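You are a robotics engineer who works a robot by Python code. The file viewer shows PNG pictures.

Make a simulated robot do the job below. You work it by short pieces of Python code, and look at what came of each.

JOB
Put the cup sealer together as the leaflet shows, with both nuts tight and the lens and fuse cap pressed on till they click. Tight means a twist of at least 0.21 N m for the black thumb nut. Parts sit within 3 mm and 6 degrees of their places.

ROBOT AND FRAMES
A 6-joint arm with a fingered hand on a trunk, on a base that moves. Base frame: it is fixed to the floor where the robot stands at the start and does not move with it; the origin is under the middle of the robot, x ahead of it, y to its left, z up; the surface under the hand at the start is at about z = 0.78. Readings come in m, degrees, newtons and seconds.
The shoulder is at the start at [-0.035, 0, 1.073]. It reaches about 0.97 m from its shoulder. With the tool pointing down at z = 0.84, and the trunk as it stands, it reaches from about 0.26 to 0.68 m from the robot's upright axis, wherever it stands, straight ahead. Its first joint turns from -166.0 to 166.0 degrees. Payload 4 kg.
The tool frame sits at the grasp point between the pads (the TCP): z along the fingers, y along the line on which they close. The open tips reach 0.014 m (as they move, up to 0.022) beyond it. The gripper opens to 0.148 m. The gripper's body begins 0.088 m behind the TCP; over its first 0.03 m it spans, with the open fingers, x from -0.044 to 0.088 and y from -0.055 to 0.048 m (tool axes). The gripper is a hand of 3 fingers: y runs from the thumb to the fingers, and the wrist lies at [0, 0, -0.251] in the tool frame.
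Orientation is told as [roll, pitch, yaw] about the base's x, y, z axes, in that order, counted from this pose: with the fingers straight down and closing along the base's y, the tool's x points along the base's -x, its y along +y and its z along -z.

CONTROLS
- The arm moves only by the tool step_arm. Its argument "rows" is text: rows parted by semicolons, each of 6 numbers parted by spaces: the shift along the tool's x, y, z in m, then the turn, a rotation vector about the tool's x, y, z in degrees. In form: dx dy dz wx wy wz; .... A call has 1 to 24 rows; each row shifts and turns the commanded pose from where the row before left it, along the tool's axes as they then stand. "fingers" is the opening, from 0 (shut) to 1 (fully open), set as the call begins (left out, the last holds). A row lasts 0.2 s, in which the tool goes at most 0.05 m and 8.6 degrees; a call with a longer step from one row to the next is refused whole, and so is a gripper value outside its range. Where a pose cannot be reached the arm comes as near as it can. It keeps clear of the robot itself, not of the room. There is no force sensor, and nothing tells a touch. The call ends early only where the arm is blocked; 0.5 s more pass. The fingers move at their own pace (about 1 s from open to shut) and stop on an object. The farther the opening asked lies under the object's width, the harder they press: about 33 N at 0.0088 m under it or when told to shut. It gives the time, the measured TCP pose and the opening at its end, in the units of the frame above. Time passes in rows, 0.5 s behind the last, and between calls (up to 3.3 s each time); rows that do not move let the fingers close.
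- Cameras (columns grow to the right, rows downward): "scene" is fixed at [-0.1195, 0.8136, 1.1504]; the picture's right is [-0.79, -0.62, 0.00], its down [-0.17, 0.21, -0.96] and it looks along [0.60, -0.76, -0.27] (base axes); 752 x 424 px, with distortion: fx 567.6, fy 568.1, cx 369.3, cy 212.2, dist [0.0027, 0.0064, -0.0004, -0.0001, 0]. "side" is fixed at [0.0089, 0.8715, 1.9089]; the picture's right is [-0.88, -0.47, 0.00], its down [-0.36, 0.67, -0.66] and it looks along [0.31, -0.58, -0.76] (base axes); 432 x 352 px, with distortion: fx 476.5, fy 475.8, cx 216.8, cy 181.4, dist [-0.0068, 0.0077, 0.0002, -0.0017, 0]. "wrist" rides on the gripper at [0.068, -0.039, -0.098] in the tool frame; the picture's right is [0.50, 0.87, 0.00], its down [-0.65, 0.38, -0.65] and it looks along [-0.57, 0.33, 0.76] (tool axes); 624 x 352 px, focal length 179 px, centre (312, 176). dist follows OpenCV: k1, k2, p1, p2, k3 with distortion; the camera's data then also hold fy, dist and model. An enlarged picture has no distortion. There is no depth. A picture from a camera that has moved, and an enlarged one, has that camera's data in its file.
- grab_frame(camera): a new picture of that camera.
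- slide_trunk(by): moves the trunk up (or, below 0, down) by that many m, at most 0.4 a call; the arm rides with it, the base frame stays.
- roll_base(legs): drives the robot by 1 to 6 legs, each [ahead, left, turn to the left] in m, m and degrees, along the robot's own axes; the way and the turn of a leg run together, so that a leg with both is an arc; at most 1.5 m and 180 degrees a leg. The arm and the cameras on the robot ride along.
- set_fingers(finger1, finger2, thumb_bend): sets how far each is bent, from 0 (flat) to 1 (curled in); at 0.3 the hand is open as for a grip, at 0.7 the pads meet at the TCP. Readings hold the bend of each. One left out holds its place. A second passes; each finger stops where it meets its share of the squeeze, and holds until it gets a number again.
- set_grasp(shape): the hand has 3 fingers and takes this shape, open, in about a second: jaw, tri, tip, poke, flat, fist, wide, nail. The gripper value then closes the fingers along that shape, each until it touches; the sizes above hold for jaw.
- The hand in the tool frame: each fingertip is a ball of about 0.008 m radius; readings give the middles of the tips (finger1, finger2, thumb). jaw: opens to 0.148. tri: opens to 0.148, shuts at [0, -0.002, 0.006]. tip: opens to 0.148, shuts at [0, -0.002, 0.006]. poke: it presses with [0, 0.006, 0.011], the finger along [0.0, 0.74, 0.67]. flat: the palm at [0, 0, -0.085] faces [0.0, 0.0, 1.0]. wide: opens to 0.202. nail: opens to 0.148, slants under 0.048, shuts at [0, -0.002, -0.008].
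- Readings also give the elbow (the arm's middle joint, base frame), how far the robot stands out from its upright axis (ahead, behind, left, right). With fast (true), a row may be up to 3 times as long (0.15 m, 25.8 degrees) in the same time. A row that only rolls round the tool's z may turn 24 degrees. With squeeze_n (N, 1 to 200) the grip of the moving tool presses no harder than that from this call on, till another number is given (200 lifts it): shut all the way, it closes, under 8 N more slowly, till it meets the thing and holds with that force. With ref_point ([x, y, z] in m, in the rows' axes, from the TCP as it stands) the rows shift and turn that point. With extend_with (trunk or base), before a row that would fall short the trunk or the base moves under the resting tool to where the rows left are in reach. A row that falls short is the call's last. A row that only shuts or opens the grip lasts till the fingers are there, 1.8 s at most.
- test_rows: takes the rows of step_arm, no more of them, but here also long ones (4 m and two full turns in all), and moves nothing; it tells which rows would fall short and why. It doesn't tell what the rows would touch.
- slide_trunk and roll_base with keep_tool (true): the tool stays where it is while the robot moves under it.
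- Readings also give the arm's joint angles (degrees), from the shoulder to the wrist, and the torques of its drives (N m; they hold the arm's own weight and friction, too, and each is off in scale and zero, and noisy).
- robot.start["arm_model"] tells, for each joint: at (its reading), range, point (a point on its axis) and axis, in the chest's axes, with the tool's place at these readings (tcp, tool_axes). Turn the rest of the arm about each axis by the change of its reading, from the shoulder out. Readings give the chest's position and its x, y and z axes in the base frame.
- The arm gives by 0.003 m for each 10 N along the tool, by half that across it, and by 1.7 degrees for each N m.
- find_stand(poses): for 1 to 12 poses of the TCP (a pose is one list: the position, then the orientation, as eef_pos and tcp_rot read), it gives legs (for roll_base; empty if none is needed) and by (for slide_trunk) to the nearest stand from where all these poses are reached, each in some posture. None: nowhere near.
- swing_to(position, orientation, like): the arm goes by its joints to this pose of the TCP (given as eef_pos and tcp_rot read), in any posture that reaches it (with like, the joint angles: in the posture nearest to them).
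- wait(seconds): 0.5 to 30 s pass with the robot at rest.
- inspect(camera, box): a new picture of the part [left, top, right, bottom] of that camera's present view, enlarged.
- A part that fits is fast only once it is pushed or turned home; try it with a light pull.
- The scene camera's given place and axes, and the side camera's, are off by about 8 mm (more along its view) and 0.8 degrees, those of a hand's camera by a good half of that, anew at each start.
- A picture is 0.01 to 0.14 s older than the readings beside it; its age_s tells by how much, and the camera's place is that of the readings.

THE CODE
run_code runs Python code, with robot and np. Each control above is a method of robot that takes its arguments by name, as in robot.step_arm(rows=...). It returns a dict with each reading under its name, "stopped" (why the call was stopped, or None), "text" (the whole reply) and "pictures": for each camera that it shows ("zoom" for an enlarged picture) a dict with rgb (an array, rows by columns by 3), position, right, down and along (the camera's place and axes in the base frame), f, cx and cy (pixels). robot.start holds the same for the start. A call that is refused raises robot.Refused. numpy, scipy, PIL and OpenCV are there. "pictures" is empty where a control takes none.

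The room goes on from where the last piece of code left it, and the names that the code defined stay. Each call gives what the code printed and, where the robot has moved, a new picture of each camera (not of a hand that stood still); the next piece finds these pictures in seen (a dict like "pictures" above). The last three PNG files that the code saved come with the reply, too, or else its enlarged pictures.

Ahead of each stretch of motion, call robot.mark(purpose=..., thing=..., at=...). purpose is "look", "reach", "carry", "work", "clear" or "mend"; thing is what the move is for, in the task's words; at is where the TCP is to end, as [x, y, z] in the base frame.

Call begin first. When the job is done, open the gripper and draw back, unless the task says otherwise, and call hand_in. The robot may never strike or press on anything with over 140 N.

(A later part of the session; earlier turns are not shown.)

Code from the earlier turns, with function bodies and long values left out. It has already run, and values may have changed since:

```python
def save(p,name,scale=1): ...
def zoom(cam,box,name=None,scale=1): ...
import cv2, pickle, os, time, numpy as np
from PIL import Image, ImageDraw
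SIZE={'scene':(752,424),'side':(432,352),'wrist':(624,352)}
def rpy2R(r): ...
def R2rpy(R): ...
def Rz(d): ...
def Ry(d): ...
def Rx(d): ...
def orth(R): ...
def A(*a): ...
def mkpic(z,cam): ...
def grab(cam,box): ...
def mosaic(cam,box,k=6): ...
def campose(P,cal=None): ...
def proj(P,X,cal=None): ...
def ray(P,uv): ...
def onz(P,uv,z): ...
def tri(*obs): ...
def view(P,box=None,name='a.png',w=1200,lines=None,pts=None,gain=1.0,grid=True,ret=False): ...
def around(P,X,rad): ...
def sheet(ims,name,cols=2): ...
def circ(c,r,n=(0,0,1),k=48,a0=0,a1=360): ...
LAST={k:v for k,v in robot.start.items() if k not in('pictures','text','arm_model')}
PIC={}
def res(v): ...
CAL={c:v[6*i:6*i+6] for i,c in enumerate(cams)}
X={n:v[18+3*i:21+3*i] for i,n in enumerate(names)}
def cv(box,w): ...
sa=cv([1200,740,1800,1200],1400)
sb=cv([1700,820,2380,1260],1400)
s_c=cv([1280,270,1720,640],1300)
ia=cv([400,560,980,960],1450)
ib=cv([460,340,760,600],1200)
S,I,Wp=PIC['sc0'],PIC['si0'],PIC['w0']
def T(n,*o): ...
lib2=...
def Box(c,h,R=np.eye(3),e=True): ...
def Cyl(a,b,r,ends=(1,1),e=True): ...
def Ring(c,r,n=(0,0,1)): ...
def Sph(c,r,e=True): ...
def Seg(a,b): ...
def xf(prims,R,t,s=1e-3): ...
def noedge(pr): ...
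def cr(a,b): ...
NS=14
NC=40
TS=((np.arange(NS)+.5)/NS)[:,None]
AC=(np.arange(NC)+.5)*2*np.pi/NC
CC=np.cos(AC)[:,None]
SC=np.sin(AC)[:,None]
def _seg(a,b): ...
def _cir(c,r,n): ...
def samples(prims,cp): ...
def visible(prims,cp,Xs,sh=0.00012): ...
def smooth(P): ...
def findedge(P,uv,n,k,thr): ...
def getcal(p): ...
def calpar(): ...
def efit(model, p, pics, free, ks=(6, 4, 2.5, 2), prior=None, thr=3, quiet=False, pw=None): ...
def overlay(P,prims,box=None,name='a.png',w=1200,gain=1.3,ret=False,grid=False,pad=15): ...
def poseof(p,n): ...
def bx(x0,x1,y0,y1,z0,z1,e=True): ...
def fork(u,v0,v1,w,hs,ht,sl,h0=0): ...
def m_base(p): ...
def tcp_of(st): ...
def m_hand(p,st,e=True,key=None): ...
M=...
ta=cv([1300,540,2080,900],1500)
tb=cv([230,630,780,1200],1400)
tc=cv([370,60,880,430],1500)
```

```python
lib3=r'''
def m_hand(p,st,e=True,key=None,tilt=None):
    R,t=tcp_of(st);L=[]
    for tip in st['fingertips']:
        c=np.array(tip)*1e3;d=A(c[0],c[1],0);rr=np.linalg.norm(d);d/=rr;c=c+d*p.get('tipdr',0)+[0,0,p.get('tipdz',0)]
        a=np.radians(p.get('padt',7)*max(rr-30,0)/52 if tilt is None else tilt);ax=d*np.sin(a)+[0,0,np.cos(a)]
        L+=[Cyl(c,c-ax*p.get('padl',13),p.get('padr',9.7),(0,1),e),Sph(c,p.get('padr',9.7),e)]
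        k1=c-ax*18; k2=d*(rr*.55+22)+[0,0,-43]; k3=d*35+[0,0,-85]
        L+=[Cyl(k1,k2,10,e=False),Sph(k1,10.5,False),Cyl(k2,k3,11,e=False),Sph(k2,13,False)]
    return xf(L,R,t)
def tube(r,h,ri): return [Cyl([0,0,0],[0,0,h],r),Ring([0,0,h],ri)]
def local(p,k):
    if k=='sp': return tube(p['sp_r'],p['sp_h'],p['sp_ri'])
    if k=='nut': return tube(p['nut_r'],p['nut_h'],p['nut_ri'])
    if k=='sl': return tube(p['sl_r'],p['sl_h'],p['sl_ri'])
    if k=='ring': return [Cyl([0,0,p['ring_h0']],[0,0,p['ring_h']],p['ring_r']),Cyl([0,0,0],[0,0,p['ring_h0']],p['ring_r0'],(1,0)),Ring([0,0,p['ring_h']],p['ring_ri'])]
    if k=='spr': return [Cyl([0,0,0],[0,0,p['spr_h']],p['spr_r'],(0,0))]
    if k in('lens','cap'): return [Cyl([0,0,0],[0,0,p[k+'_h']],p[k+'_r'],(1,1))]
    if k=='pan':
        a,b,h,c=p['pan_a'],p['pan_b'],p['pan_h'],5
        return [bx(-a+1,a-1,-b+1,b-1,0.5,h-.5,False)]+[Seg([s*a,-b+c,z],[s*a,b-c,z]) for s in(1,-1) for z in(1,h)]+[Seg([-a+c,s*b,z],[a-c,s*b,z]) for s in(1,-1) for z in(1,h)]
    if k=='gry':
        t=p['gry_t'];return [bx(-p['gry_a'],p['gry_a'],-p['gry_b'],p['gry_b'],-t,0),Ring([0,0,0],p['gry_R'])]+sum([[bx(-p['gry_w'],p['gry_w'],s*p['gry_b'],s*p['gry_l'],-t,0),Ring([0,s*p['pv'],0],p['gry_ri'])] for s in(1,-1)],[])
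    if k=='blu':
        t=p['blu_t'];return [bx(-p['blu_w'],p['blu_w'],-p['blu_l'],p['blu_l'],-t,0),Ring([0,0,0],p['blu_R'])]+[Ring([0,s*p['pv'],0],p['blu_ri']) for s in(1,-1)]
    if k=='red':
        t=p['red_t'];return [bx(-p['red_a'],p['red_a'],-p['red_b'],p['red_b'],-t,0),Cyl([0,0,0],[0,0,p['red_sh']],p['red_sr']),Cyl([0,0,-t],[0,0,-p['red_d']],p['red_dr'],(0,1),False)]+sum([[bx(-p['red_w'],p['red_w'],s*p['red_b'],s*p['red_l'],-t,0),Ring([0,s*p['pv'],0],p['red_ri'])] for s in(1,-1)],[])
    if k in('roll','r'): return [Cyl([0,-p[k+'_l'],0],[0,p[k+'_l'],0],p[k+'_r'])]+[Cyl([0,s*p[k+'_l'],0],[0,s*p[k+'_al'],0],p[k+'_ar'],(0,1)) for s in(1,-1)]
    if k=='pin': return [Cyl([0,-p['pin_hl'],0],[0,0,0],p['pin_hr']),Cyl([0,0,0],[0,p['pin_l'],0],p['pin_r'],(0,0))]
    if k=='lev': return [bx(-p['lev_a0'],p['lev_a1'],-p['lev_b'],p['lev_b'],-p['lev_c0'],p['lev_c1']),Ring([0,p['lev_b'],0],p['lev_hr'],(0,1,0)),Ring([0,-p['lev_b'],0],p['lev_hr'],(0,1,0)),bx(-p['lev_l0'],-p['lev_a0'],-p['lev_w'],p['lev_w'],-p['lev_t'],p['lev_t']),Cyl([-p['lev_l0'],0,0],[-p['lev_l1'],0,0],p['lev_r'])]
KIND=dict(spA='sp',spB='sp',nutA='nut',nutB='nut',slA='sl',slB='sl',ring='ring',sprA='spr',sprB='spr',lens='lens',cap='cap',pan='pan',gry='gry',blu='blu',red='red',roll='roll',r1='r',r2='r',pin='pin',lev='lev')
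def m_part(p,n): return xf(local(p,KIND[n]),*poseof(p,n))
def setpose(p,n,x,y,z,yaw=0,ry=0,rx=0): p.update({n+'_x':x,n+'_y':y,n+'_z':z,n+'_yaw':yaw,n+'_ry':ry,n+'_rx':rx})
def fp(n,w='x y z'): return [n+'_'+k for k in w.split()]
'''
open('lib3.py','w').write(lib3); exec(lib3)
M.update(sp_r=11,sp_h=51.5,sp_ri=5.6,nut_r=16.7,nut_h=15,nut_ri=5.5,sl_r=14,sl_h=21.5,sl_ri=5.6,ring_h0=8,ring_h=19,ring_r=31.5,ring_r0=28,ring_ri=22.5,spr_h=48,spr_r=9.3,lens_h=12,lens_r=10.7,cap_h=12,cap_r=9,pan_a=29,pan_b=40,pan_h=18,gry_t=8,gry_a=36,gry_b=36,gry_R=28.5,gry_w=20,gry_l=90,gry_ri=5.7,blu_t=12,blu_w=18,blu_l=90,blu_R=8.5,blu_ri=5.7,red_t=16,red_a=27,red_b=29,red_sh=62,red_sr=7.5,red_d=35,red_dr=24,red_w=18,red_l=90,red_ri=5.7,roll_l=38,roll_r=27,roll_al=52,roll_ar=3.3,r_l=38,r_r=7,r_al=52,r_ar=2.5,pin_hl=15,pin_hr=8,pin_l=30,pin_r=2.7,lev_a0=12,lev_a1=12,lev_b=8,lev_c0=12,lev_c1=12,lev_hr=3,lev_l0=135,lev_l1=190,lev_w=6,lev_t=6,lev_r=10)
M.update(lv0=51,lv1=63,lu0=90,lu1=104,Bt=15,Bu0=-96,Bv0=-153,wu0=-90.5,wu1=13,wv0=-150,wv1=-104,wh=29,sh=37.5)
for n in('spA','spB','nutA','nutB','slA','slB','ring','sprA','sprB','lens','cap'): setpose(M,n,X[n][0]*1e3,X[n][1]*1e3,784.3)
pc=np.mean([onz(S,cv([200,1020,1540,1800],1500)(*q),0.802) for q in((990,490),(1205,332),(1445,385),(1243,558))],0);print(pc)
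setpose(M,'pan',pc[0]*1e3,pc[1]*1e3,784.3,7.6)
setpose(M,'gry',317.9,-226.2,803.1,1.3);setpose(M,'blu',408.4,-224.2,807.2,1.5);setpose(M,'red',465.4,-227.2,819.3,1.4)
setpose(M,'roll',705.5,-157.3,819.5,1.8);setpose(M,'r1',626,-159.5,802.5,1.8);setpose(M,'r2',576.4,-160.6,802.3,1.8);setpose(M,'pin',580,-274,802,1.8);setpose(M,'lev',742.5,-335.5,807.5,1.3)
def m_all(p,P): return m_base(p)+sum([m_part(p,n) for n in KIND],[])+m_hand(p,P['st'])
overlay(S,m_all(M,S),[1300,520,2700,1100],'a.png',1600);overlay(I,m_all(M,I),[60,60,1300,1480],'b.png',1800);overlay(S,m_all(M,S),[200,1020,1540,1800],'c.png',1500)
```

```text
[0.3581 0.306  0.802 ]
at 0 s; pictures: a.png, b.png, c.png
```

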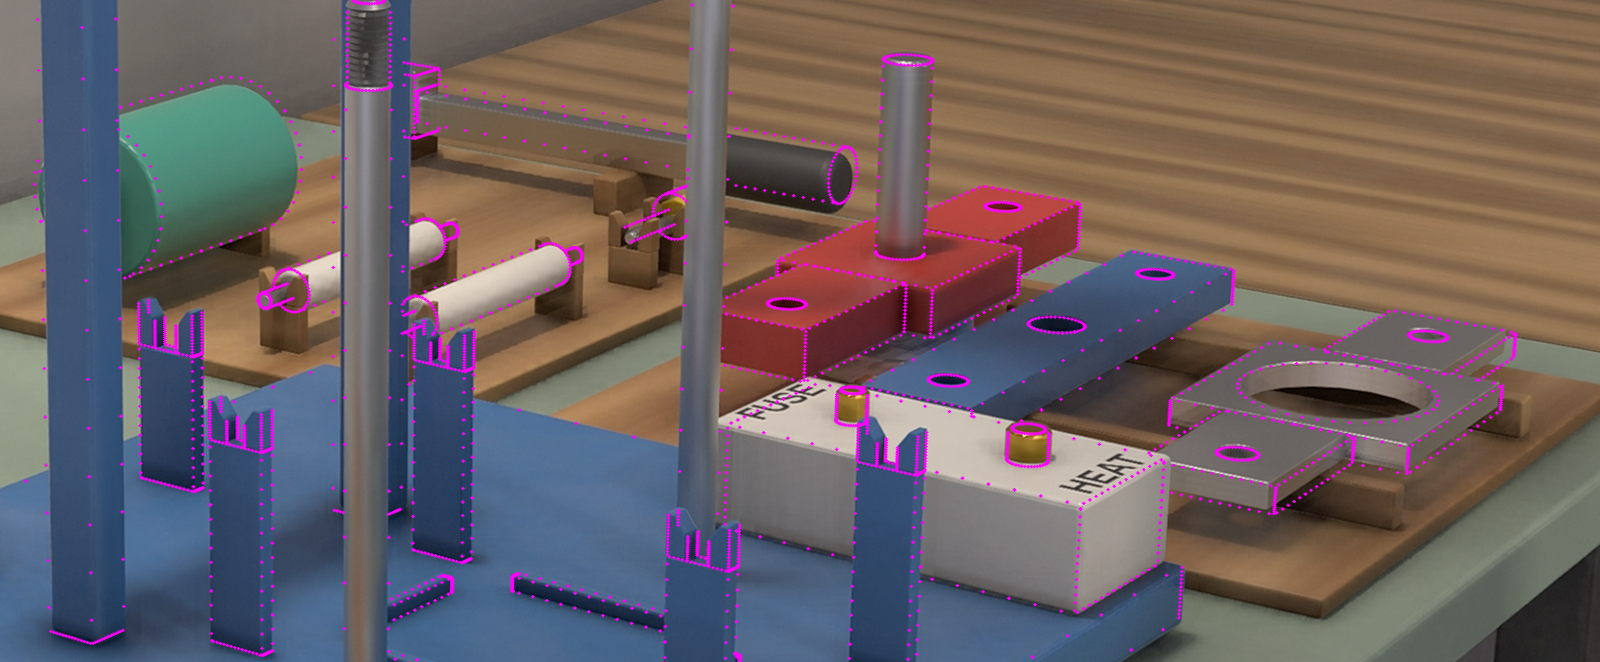

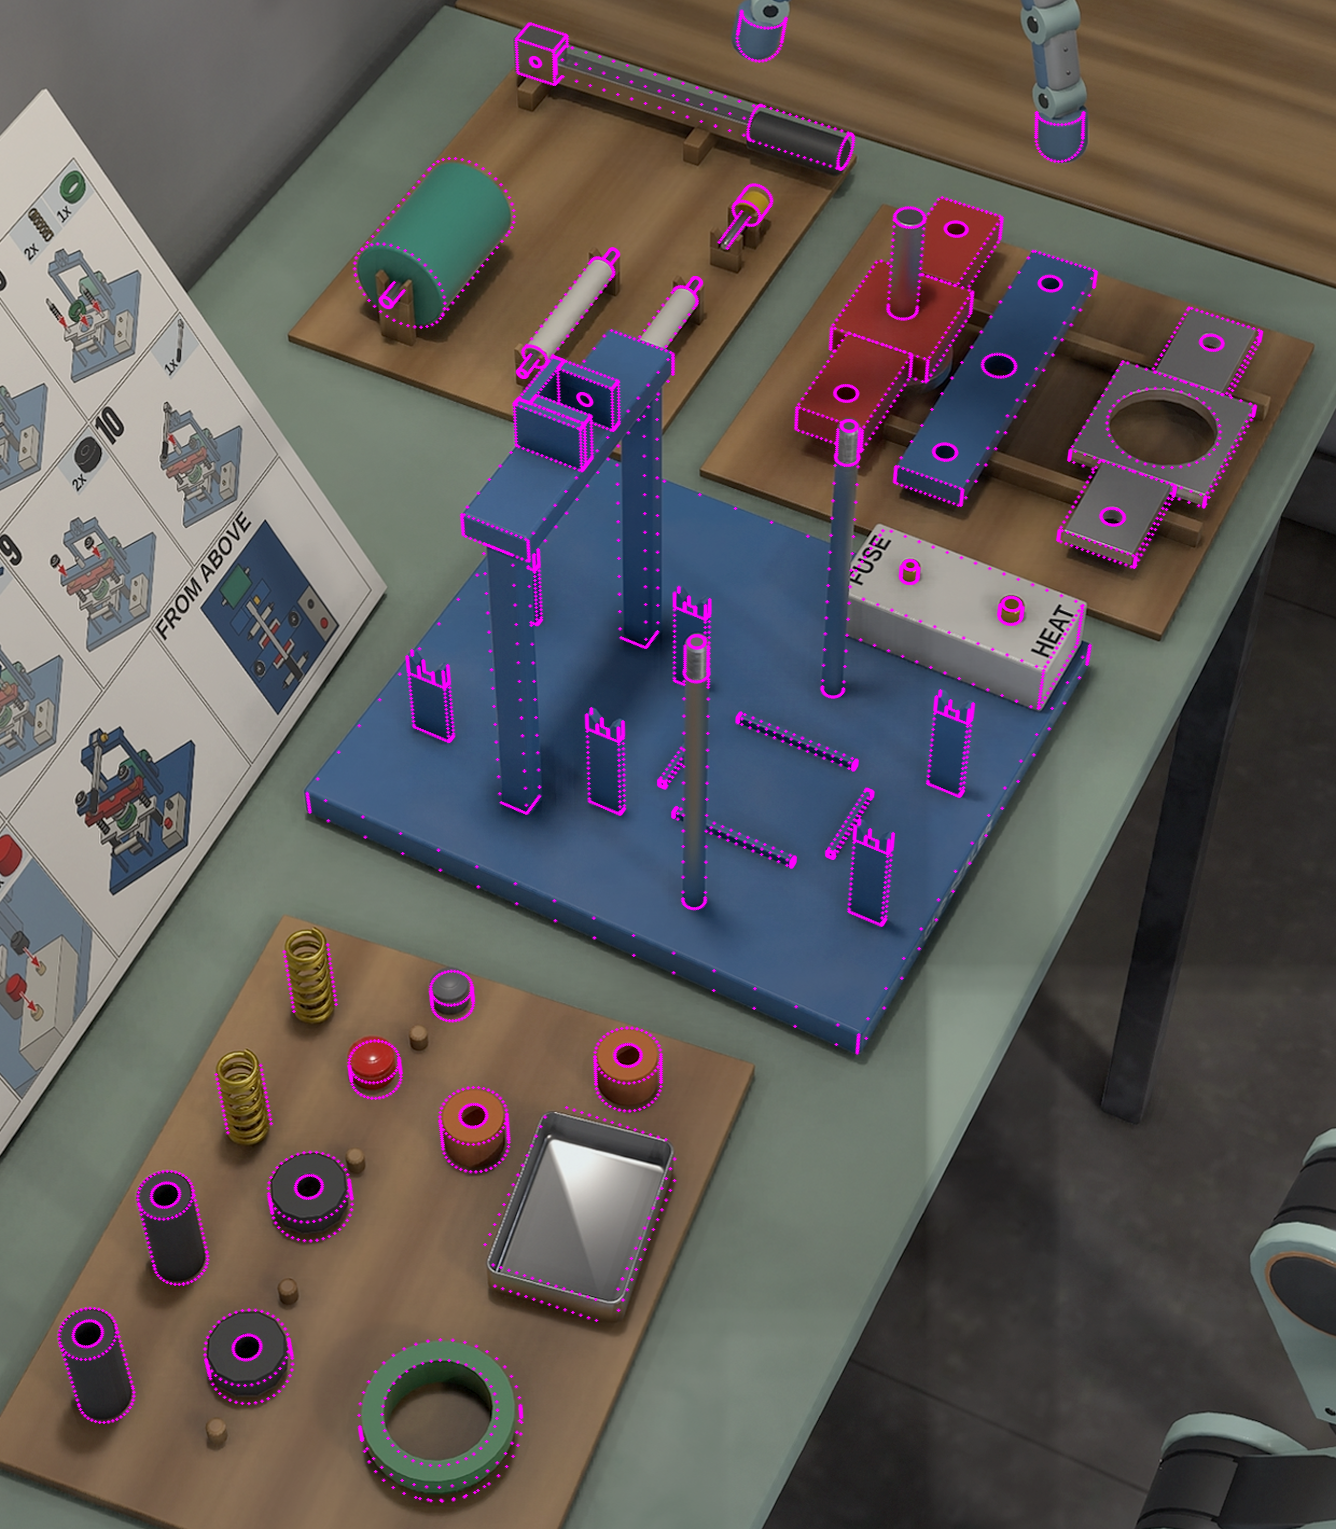

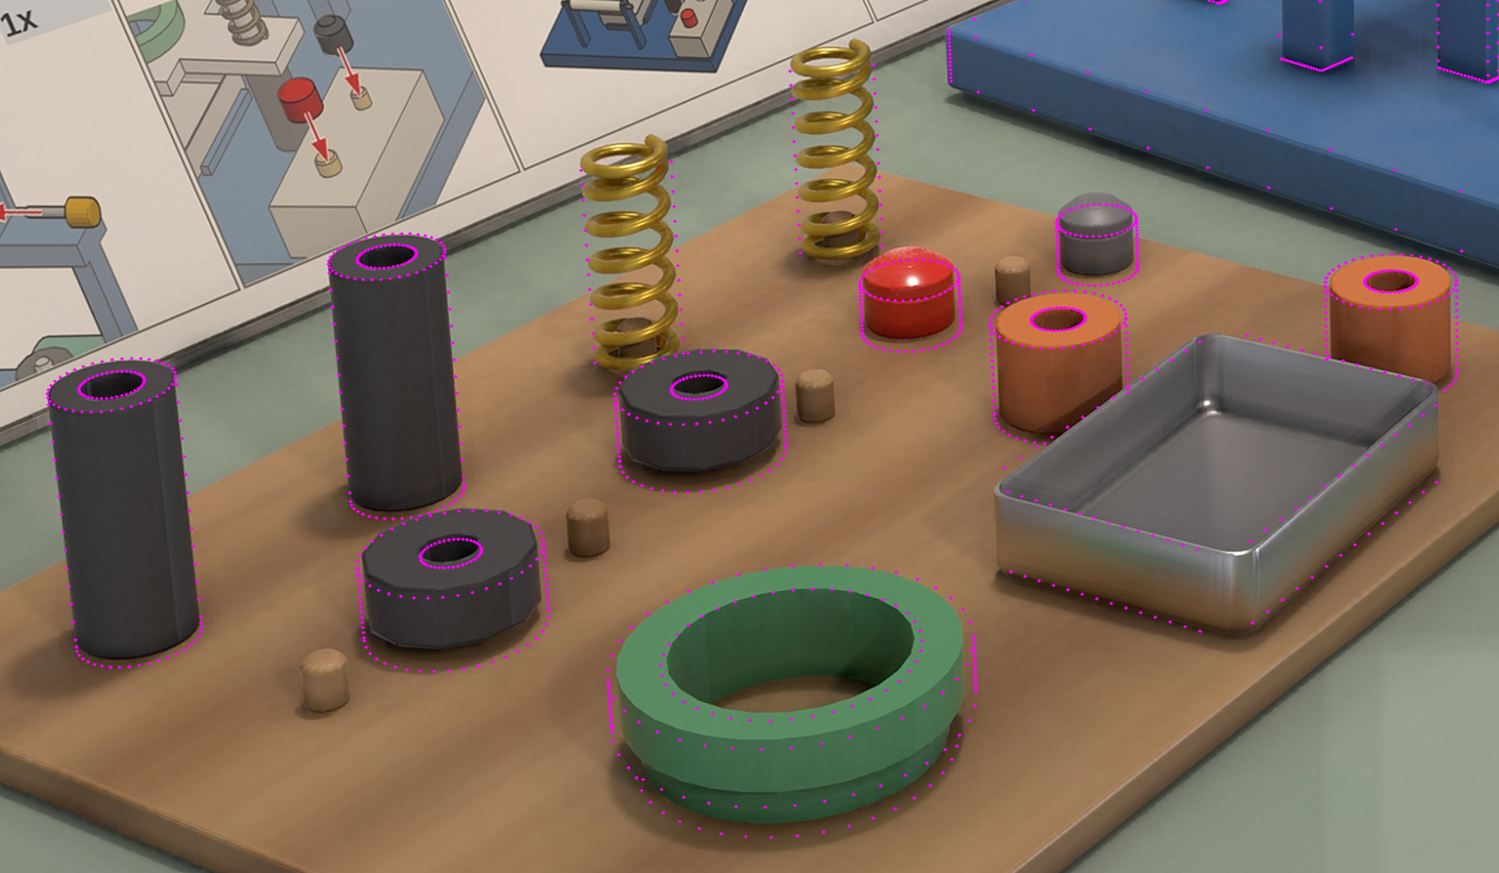

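```python
t=time.time()
def fitparts(p,ns,pics,free,others=None,ks=(9,6,4,2.5,2),**kw):
    occ={id(P):noedge(m_base(p)+sum([m_part(p,n) for n in (others if others is not None else KIND) if n not in ns],[])+m_hand(p,P['st'])) for P in pics}
    return efit(lambda q,P:sum([m_part(q,n) for n in ns],[])+occ[id(P)],p,pics,free,ks=ks,**kw)
P3=[S,I,Wp]
for n in('spA','spB','slA','slB','ring','sprA','sprB','lens','cap','pan'): M[n+'_z']=785.5
M.update(sp_h=50.3,sl_h=20.2,sl_r=13,ring_h=18,ring_r=30,ring_r0=26.5,ring_ri=21,nutA_z=788,nutB_z=788,nut_h=12.2,nut_r=16,lens_r=10,cap_r=8.3,lens_h=12,pan_h=16.5,gry_R=27,gry_a=35,gry_w=18,gry_l=88,roll_r=25,roll_z=818.5,lev_z=805,pin_z=801,r_r=6.3,pan_y=307,pan_yaw=10)
M=fitparts(M,['spA','spB'],P3,fp('spA')+fp('spB')+['sp_r','sp_h','sp_ri'])
M=fitparts(M,['slA','slB'],P3,fp('slA')+fp('slB')+['sl_r','sl_h','sl_ri'])
M=fitparts(M,['nutA','nutB'],P3,fp('nutA')+fp('nutB')+['nut_r','nut_h','nut_ri'])
M=fitparts(M,['ring'],P3,fp('ring','x y z h0 h r r0 ri'))
M=fitparts(M,['lens','cap'],P3,fp('lens','x y z r h')+fp('cap','x y z r h'))
M=fitparts(M,['pan'],P3,fp('pan','x y yaw a b h'),ks=(12,9,6,4,2.5,2))
M=fitparts(M,['gry'],P3,fp('gry','x y z yaw t a b R w l ri'))
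M=fitparts(M,['blu'],P3,fp('blu','x y z yaw t R w l ri'))
M=fitparts(M,['red'],P3,fp('red','x y z yaw t a b sh sr w l ri'))
M=fitparts(M,['roll'],P3,fp('roll','x y z yaw l r al ar'))
M=fitparts(M,['r1','r2'],P3,fp('r1','x y z yaw')+fp('r2','x y z yaw')+fp('r','l r al ar'))
M=fitparts(M,['pin'],P3,fp('pin','x y z yaw hl hr r'))
M=fitparts(M,['lev'],P3,fp('lev','x y z yaw a0 a1 b c0 c1 hr l0 l1 w t r'))
print(time.time()-t)
overlay(S,m_all(M,S),[1300,520,2700,1100],'a.png',1600);overlay(I,m_all(M,I),[380,60,1300,620],'b.png',1600);overlay(S,m_all(M,S),[200,1020,1540,1800],'c.png',1500)
```

```text
spA_x=487.29(0.21) spA_y=464.32(0.13) spA_z=785.34(0.19) spB_x=495.93(0.21) spB_y=398.94(0.15) spB_z=785.42(0.19) sp_r=10.83(0.05) sp_h=49.96(0.14) sp_ri=5.48(0.08) [(260, 0.21), (258, 0.27), (0, 0)]
slA_x=417.12(0.20) slA_y=292.88(0.21) slA_z=785.48(0.30) slB_x=374.83(0.19) slB_y=235.64(0.23) slB_z=785.58(0.32) sl_r=12.93(0.06) sl_h=20.00(0.27) sl_ri=5.45(0.08) [(230, 0.17), (255, 0.2), (0, 0)]
nutA_x=443.68(0.22) nutA_y=425.57(0.16) nutA_z=788.31(0.22) nutB_x=461.78(0.22) nutB_y=351.53(0.20) nutB_z=788.33(0.22) nut_r=15.63(0.06) nut_h=12.05(0.16) nut_ri=5.30(0.08) [(258, 0.38), (256, 0.37), (0, 0)]
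ring_x=361.11(0.16) ring_y=414.45(0.14) ring_z=785.50(0.29) ring_h0=7.87(0.32) ring_h=17.89(0.28) ring_r=29.82(0.07) ring_r0=26.72(0.26) ring_ri=21.28(0.09) [(151, 0.17), (136, 0.32), (29, 0.88)]
lens_x=473.81(0.28) lens_y=283.20(0.26) lens_z=785.52(0.27) lens_r=9.82(0.09) lens_h=11.98(0.25) cap_x=463.45(0.27) cap_y=235.29(0.28) cap_z=785.46(0.28) cap_r=8.37(0.08) cap_h=12.21(0.26) [(171, 0.38), (180, 0.3), (3, 1.08)]
pan_x=357.60(0.19) pan_y=306.97(0.25) pan_yaw=11.79(0.30) pan_a=28.45(0.14) pan_b=39.55(0.19) pan_h=17.36(0.18) [(79, 0.47), (78, 0.92), (28, 0.49)]
gry_x=318.25(0.07) gry_y=-225.93(0.13) gry_z=803.55(0.09) gry_yaw=1.65(0.06) gry_t=7.33(0.17) gry_a=35.95(0.10) gry_b=35.88(0.15) gry_R=27.03(0.17) gry_w=17.89(0.07) gry_l=90.02(0.24) gry_ri=5.41(0.11) [(413, 0.44), (439, 0.28), (131, 0.55)]
blu_x=408.54(0.07) blu_y=-224.36(0.08) blu_z=807.53(0.09) blu_yaw=1.60(0.05) blu_t=11.73(0.31) blu_R=8.67(0.12) blu_w=17.88(0.09) blu_l=89.88(0.11) blu_ri=5.61(0.08) [(206, 0.38), (244, 0.35), (213, 0.31)]
red_x=465.41(0.06) red_y=-227.10(0.06) red_z=819.54(0.08) red_yaw=1.38(0.05) red_t=15.46(0.18) red_a=27.39(0.12) red_b=30.29(0.08) red_sh=62.25(0.20) red_sr=7.89(0.07) red_w=17.82(0.08) red_l=90.02(0.11) red_ri=5.55(0.09) [(416, 0.38), (458, 0.34), (441, 0.51)]
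roll_x=706.51(0.22) roll_y=-157.29(0.13) roll_z=817.69(0.19) roll_yaw=1.41(0.22) roll_l=38.03(0.16) roll_r=26.03(0.14) roll_al=51.82(0.20) roll_ar=3.15(0.17) [(58, 0.21), (138, 0.51), (156, 0.56)]
r1_x=626.01(0.15) r1_y=-159.42(0.13) r1_z=802.21(0.17) r1_yaw=1.56(0.15) r2_x=576.09(0.17) r2_y=-160.82(0.13) r2_z=801.87(0.18) r2_yaw=1.47(0.17) r_l=37.32(0.13) r_r=6.90(0.10) r_al=52.02(0.12) r_ar=2.07(0.09) [(239, 0.82), (264, 0.39), (326, 0.64)]
pin_x=579.33(0.25) pin_y=-273.78(0.21) pin_z=800.32(0.29) pin_yaw=0.63(0.63) pin_hl=12.19(0.49) pin_hr=7.69(0.14) pin_r=1.84(0.19) [(52, 0.41), (109, 0.49), (80, 0.29)]
lev_x=743.85(0.56) lev_y=-335.17(0.50) lev_z=804.77(0.20) lev_yaw=0.51(0.16) lev_a0=13.03(0.58) lev_a1=12.39(0.62) lev_b=7.95(0.33) lev_c0=9.10(0.53) lev_c1=13.98(0.45) lev_hr=0.00(0.34) lev_l0=137.19(0.69) lev_l1=190.42(0.58) lev_w=7.64(0.44) lev_t=6.37(0.21) lev_r=10.73(0.14) [(160, 0.72), (274, 0.46), (35, 0.47)]
7.7337939739227295
at 0 s; pictures: a.png, b.png, c.png
```

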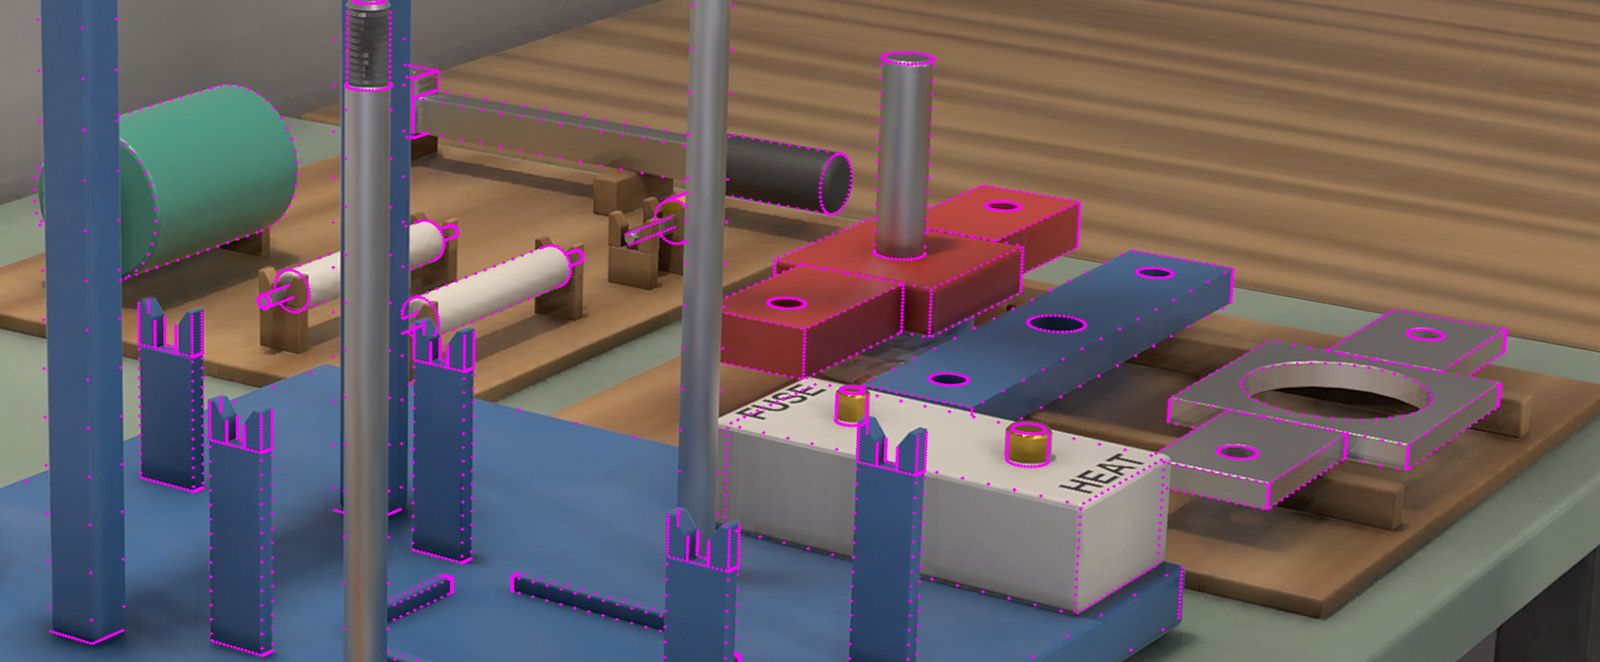

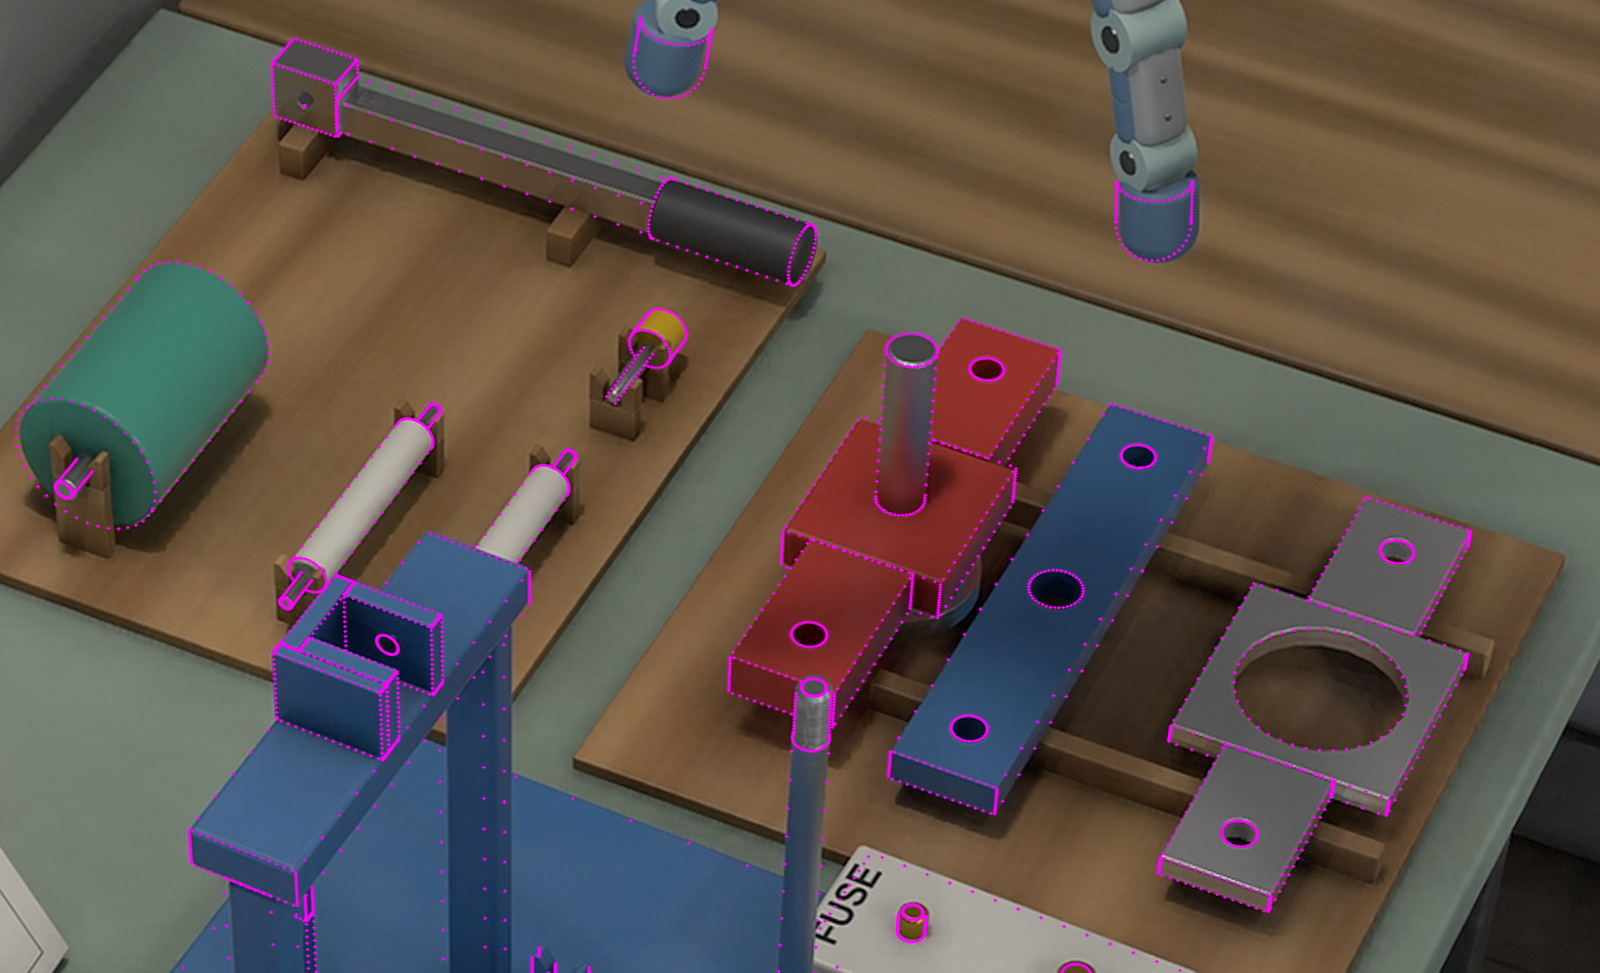

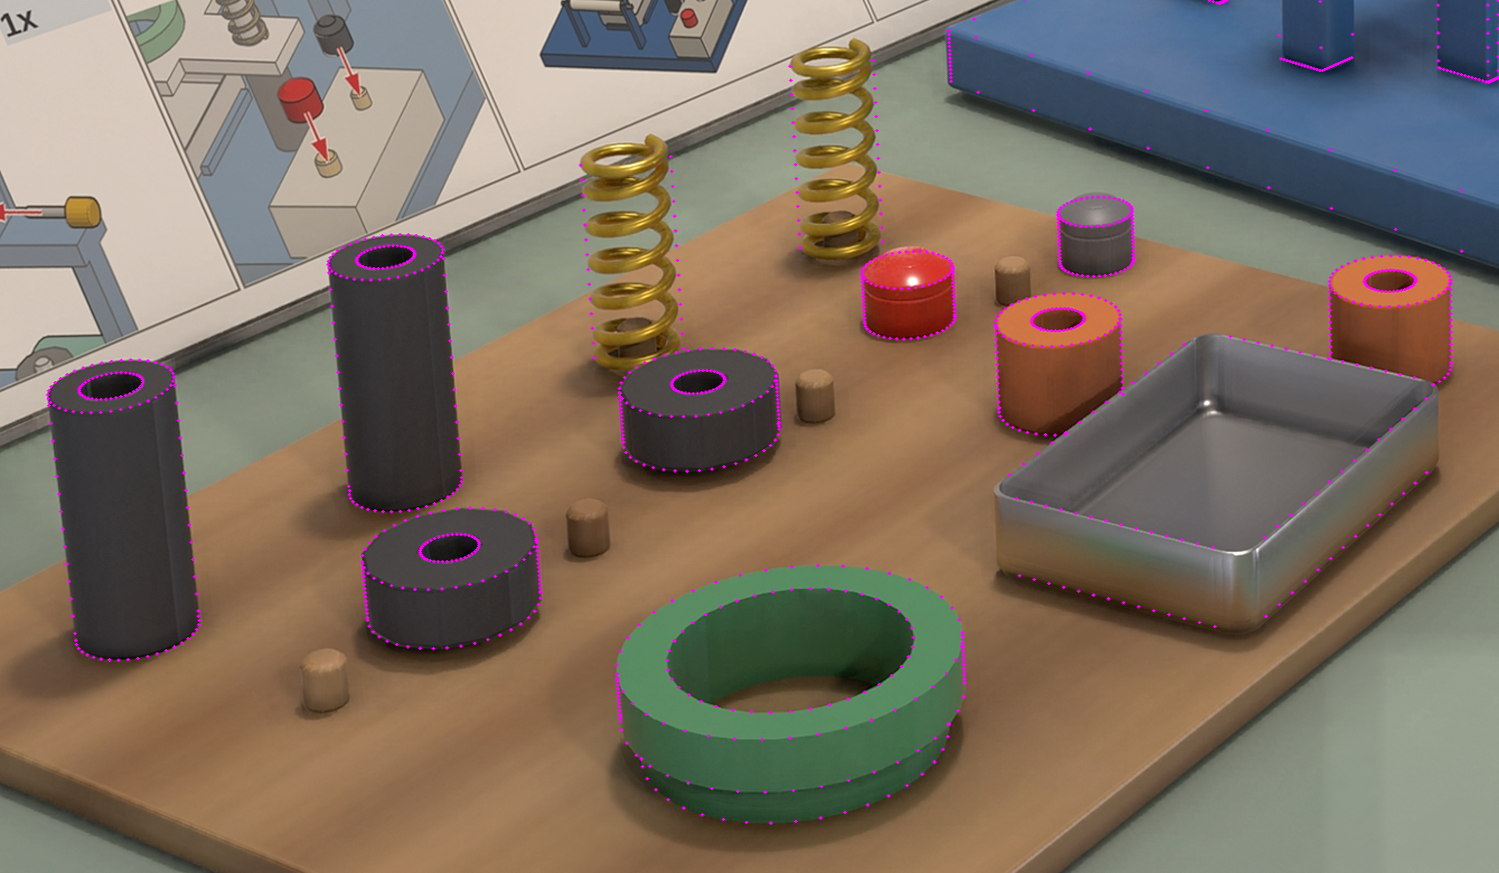

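```python
PIC['wh0']=mosaic('wrist',[135,85,480,300]);PIC['wh0']['key']='wh0'
M.update(tipdr=0.5,tipdz=0,padr=9.7,padt=7,padl=13,hx=0,hy=0,hz=0)
def mh(p,P):
    st=dict(P['st']);st['eef_pos']=np.array(st['eef_pos'])+A(p['hx'],p['hy'],p['hz'])*1e-3;return m_hand(p,st)
q=efit(mh,M,[PIC['sch0'],PIC['sih0']],'hx hy hz tipdr padr padt padl',ks=(8,5,3,2))
sheet([overlay(PIC[k],mh(q,PIC[k]),None,w=1400,ret=True) for k in('sch0','sih0')],'a.png',1)
PIC['wh0']['ks']=3
q2=efit(mh,q,[PIC['wh0']],'hx hy hz',ks=(16,10,6,4,2))
overlay(PIC['wh0'],mh(q2,PIC['wh0']),[0,0,2070,1290],'b.png',1600,gain=1.6)
```

```text
hx=0.14(0.21) hy=-0.64(0.40) hz=-0.11(0.23) tipdr=2.04(0.14) padr=10.25(0.09) padt=9.23(0.91) padl=13.00(0.28) [(161, 0.49), (150, 0.57)]
hx=1.01(0.12) hy=-4.04(0.14) hz=1.03(0.38) [(183, 2.19)]
at 0 s; pictures: b.png
```

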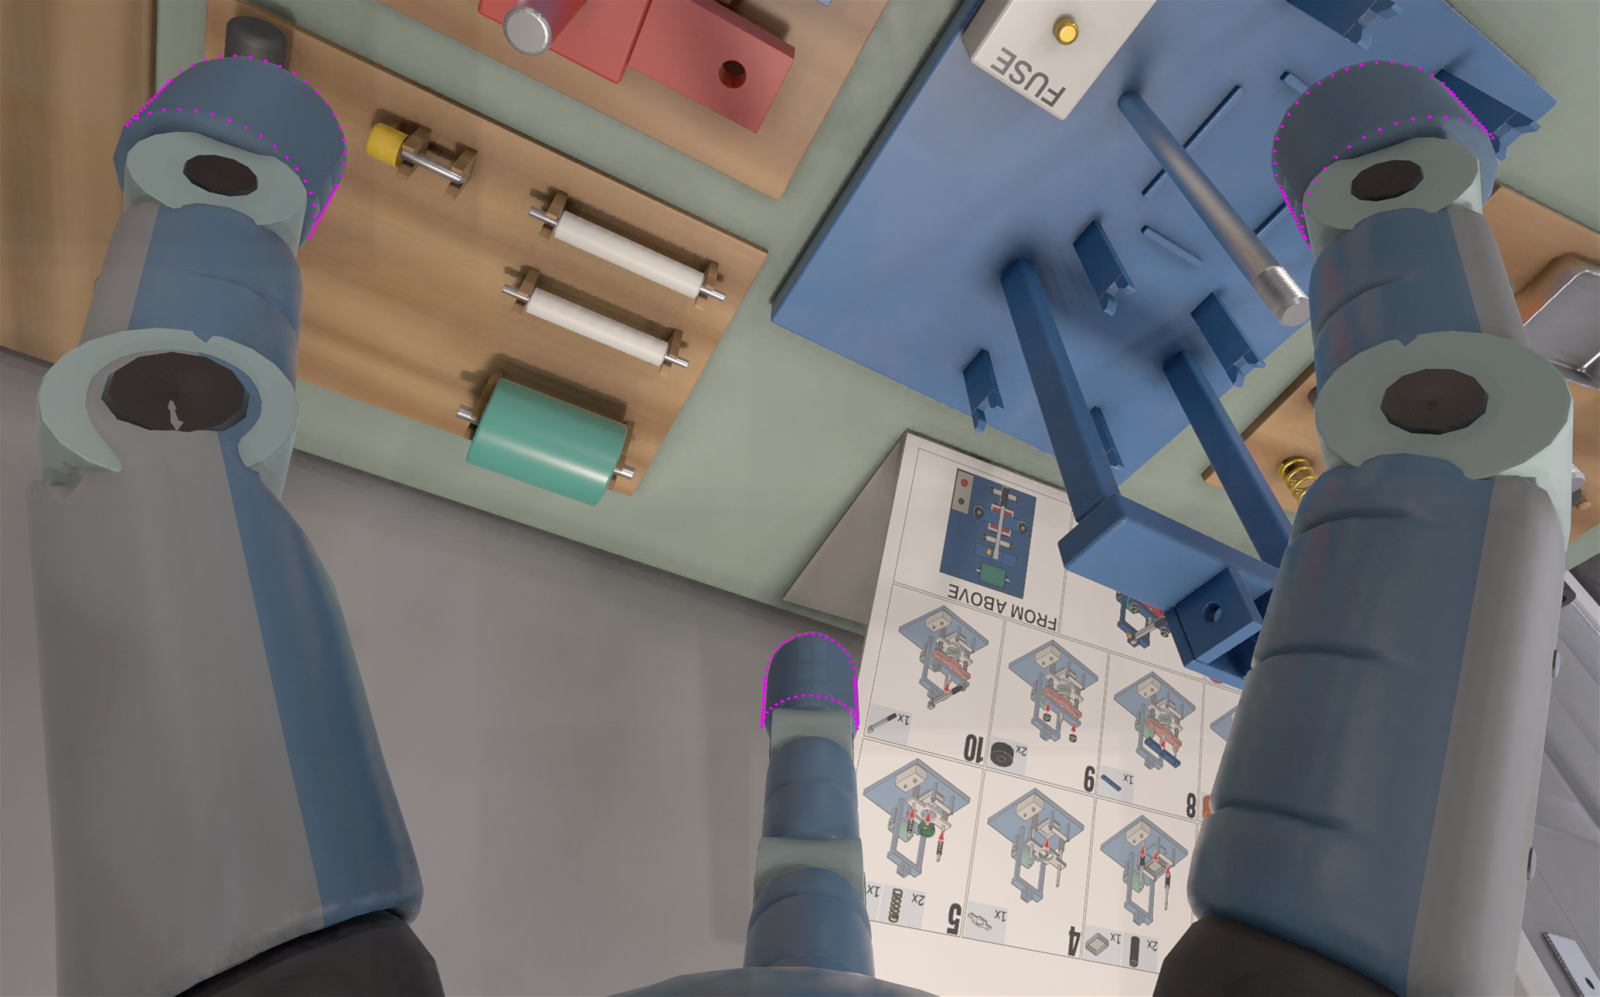

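```python
t=time.time()
M.update(tipdr=2.0,padr=10.1,padt=9,hx=q2['hx'],hy=q2['hy'],hz=q2['hz'],lev_hr=2.8,lev_w=5,lev_t=6,lev_c0=11,lev_c1=12,lev_z=805.5,lev_y=-334.5,lev_yaw=1.4,lev_b=8,lev_a0=12,lev_a1=12)
M.update(calpar())
GP=['spA','spB','slA','slB','nutA','nutB','ring','gry','blu','red','roll','r1','r2']
def mg(p,P):
    if P['key']=='wh0': return mh(p,P)
    if P['key'] in('sch0','sih0'): return m_hand(p,P['st'])
    return m_base(p)+sum([m_part(p,n) for n in GP],[])+OCC
OCC=noedge(m_hand(M,LAST)+sum([m_part(M,n) for n in KIND if n not in GP],[]))
basedims='psh pr ph tr ttr fu0 fvi fvo fw0 fh0 fs0 fu1 fu2 fw1 fh1 fs1 lu0 lu1 lv0 lv1 bh0 bh1 bu0 bu1 bv rl0 rv rh ru rl1 ku1 kvi kvo kvl kh hu hh hr Bu0 Bu1 Bv0 Bv1 Bt wu0 wu1 wv0 wv1 wh heu fuu sv sh her fur'.split()
M=efit(lambda p,P:m_base(p)+OCC,M,P3,fp('base','x y z yaw')+basedims,ks=(7,5,3,2))
camfree=list(calpar())
campri={c+str(i):(0,s*(5,5,8,8,8,8)[i]) for c,s in(('scene',1),('side',1),('wrist',.55)) for i in range(6)}
free=camfree+fp('base','x y z yaw')+sum([fp(n) for n in GP],[])+[n+'_yaw' for n in('gry','blu','red','roll','r1','r2')]+'hx hy hz tipdr padr padt tipdz ph psh fu0 fu1 fu2 fh0 fh1 bh1 kh bu0 bu1 hu hh heu fuu sv wh red_sh'.split()
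PG=[S,I,Wp,PIC['sch0'],PIC['sih0'],PIC['wh0']]
M=efit(mg,M,PG,free,ks=(3,3,2,2),prior=dict(campri,hx=(0,.4),hy=(0,.4),hz=(0,.4),tipdz=(0,.3)))
CAL=getcal(M);print(time.time()-t)
```

```text
base_x=391.02(0.04) base_y=74.71(0.04) base_z=797.78(0.06) base_yaw=0.06(0.02) psh=155.66(0.14) pr=4.99(0.06) ph=172.88(0.12) tr=4.86(0.08) ttr=5.09(0.11) fu0=152.10(0.07) fvi=39.11(0.07) fvo=43.84(0.06) fw0=18.58(0.14) fh0=37.83(0.15) fs0=9.23(0.20) fu1=60.11(0.06) fu2=-71.86(0.06) fw1=15.75(0.07) fh1=52.27(0.12) fs1=6.08(0.11) lu0=87.72(0.13) lu1=102.35(0.18) lv0=52.73(0.22) lv1=63.36(0.18) bh0=173.01(0.14) bh1=186.81(0.11) bu0=82.19(0.10) bu1=113.38(0.14) bv=62.89(0.17) rl0=29.77(0.08) rv=30.38(0.13) rh=4.03(0.11) ru=41.41(0.08) rl1=19.75(0.13) ku1=107.86(0.15) kvi=8.85(0.15) kvo=15.04(0.13) kvl=18.66(0.20) kh=210.40(0.09) hu=94.24(0.20) hh=198.88(0.19) hr=3.19(0.13) Bu0=-96.92(0.13) Bu1=186.60(0.29) Bv0=-154.15(0.17) Bv1=99.52(0.24) Bt=16.67(0.21) wu0=-92.59(0.11) wu1=10.71(0.28) wv0=-151.21(0.16) wv1=-101.85(0.20) wh=29.65(0.13) heu=-63.83(0.10) fuu=-11.83(0.10) sv=-126.98(0.11) sh=37.96(0.12) her=5.70(0.07) fur=4.26(0.07) [(2476, 0.44), (2640, 0.47), (1753, 0.58)]
scene0=2.71(1.19) scene1=-2.25(0.49) scene2=5.44(0.44) scene3=-1.64(0.37) scene4=10.62(1.08) scene5=-1.14(0.41) side0=-5.61(1.23) side1=0.08(0.64) side2=2.21(0.55) side3=-0.39(0.43) side4=-3.95(0.79) side5=-4.69(0.89) wrist0=1.23(0.36) wrist1=-2.40(0.28) wrist2=-5.48(0.27) wrist3=5.68(0.45) wrist4=1.37(0.81) wrist5=-4.42(0.88) base_x=389.33(0.26) base_y=76.77(0.30) base_z=798.37(0.34) base_yaw=0.19(0.07) spA_x=485.10(0.68) spA_y=466.56(0.35) spA_z=786.19(0.39) spB_x=493.84(0.63) spB_y=401.16(0.37) spB_z=786.20(0.40) slA_x=415.26(0.51) slA_y=294.79(0.38) slA_z=786.12(0.39) slB_x=373.06(0.45) slB_y=237.39(0.39) slB_z=786.20(0.39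) nutA_x=441.59(0.66) nutA_y=427.67(0.37) nutA_z=789.08(0.41) nutB_x=459.74(0.58) nutB_y=353.62(0.38) nutB_z=789.04(0.40) ring_x=359.08(0.61) ring_y=416.25(0.36) ring_z=786.26(0.38) gry_x=317.04(0.23) gry_y=-224.05(0.34) gry_z=803.95(0.34) blu_x=407.22(0.23) blu_y=-222.05(0.31) blu_z=807.83(0.35) red_x=464.03(0.23) red_y=-224.60(0.29) red_z=819.79(0.34) roll_x=704.74(0.29) roll_y=-154.43(0.43) roll_z=817.37(0.40) r1_x=624.51(0.24) r1_y=-156.79(0.37) r1_z=801.94(0.37) r2_x=574.46(0.25) r2_y=-158.33(0.35) r2_z=801.88(0.38) gry_yaw=1.75(0.08) blu_yaw=1.66(0.08) red_yaw=1.46(0.08) roll_yaw=1.94(0.25) r1_yaw=1.56(0.16) r2_yaw=1.80(0.20) hx=0.14(0.24) hy=-0.11(0.31) hz=-0.04(0.35) tipdr=2.12(0.13) padr=10.25(0.07) padt=9.28(0.82) tipdz=0.00(0.29) ph=173.17(0.11) psh=155.78(0.13) fu0=152.07(0.08) fu1=60.08(0.06) fu2=-71.86(0.05) fh0=37.65(0.15) fh1=52.21(0.10) bh1=186.76(0.11) kh=210.48(0.09) bu0=82.38(0.10) bu1=113.56(0.12) hu=94.63(0.18) hh=198.98(0.18) heu=-63.83(0.09) fuu=-11.91(0.10) sv=-127.14(0.11) wh=29.59(0.12) red_sh=62.10(0.19) [(4687, 0.34), (5088, 0.28), (3353, 0.44), (158, 0.26), (152, 0.26), (134, 1.84)]
45.83572959899902
at 0 s; pictures: none, as the robot has not moved
```

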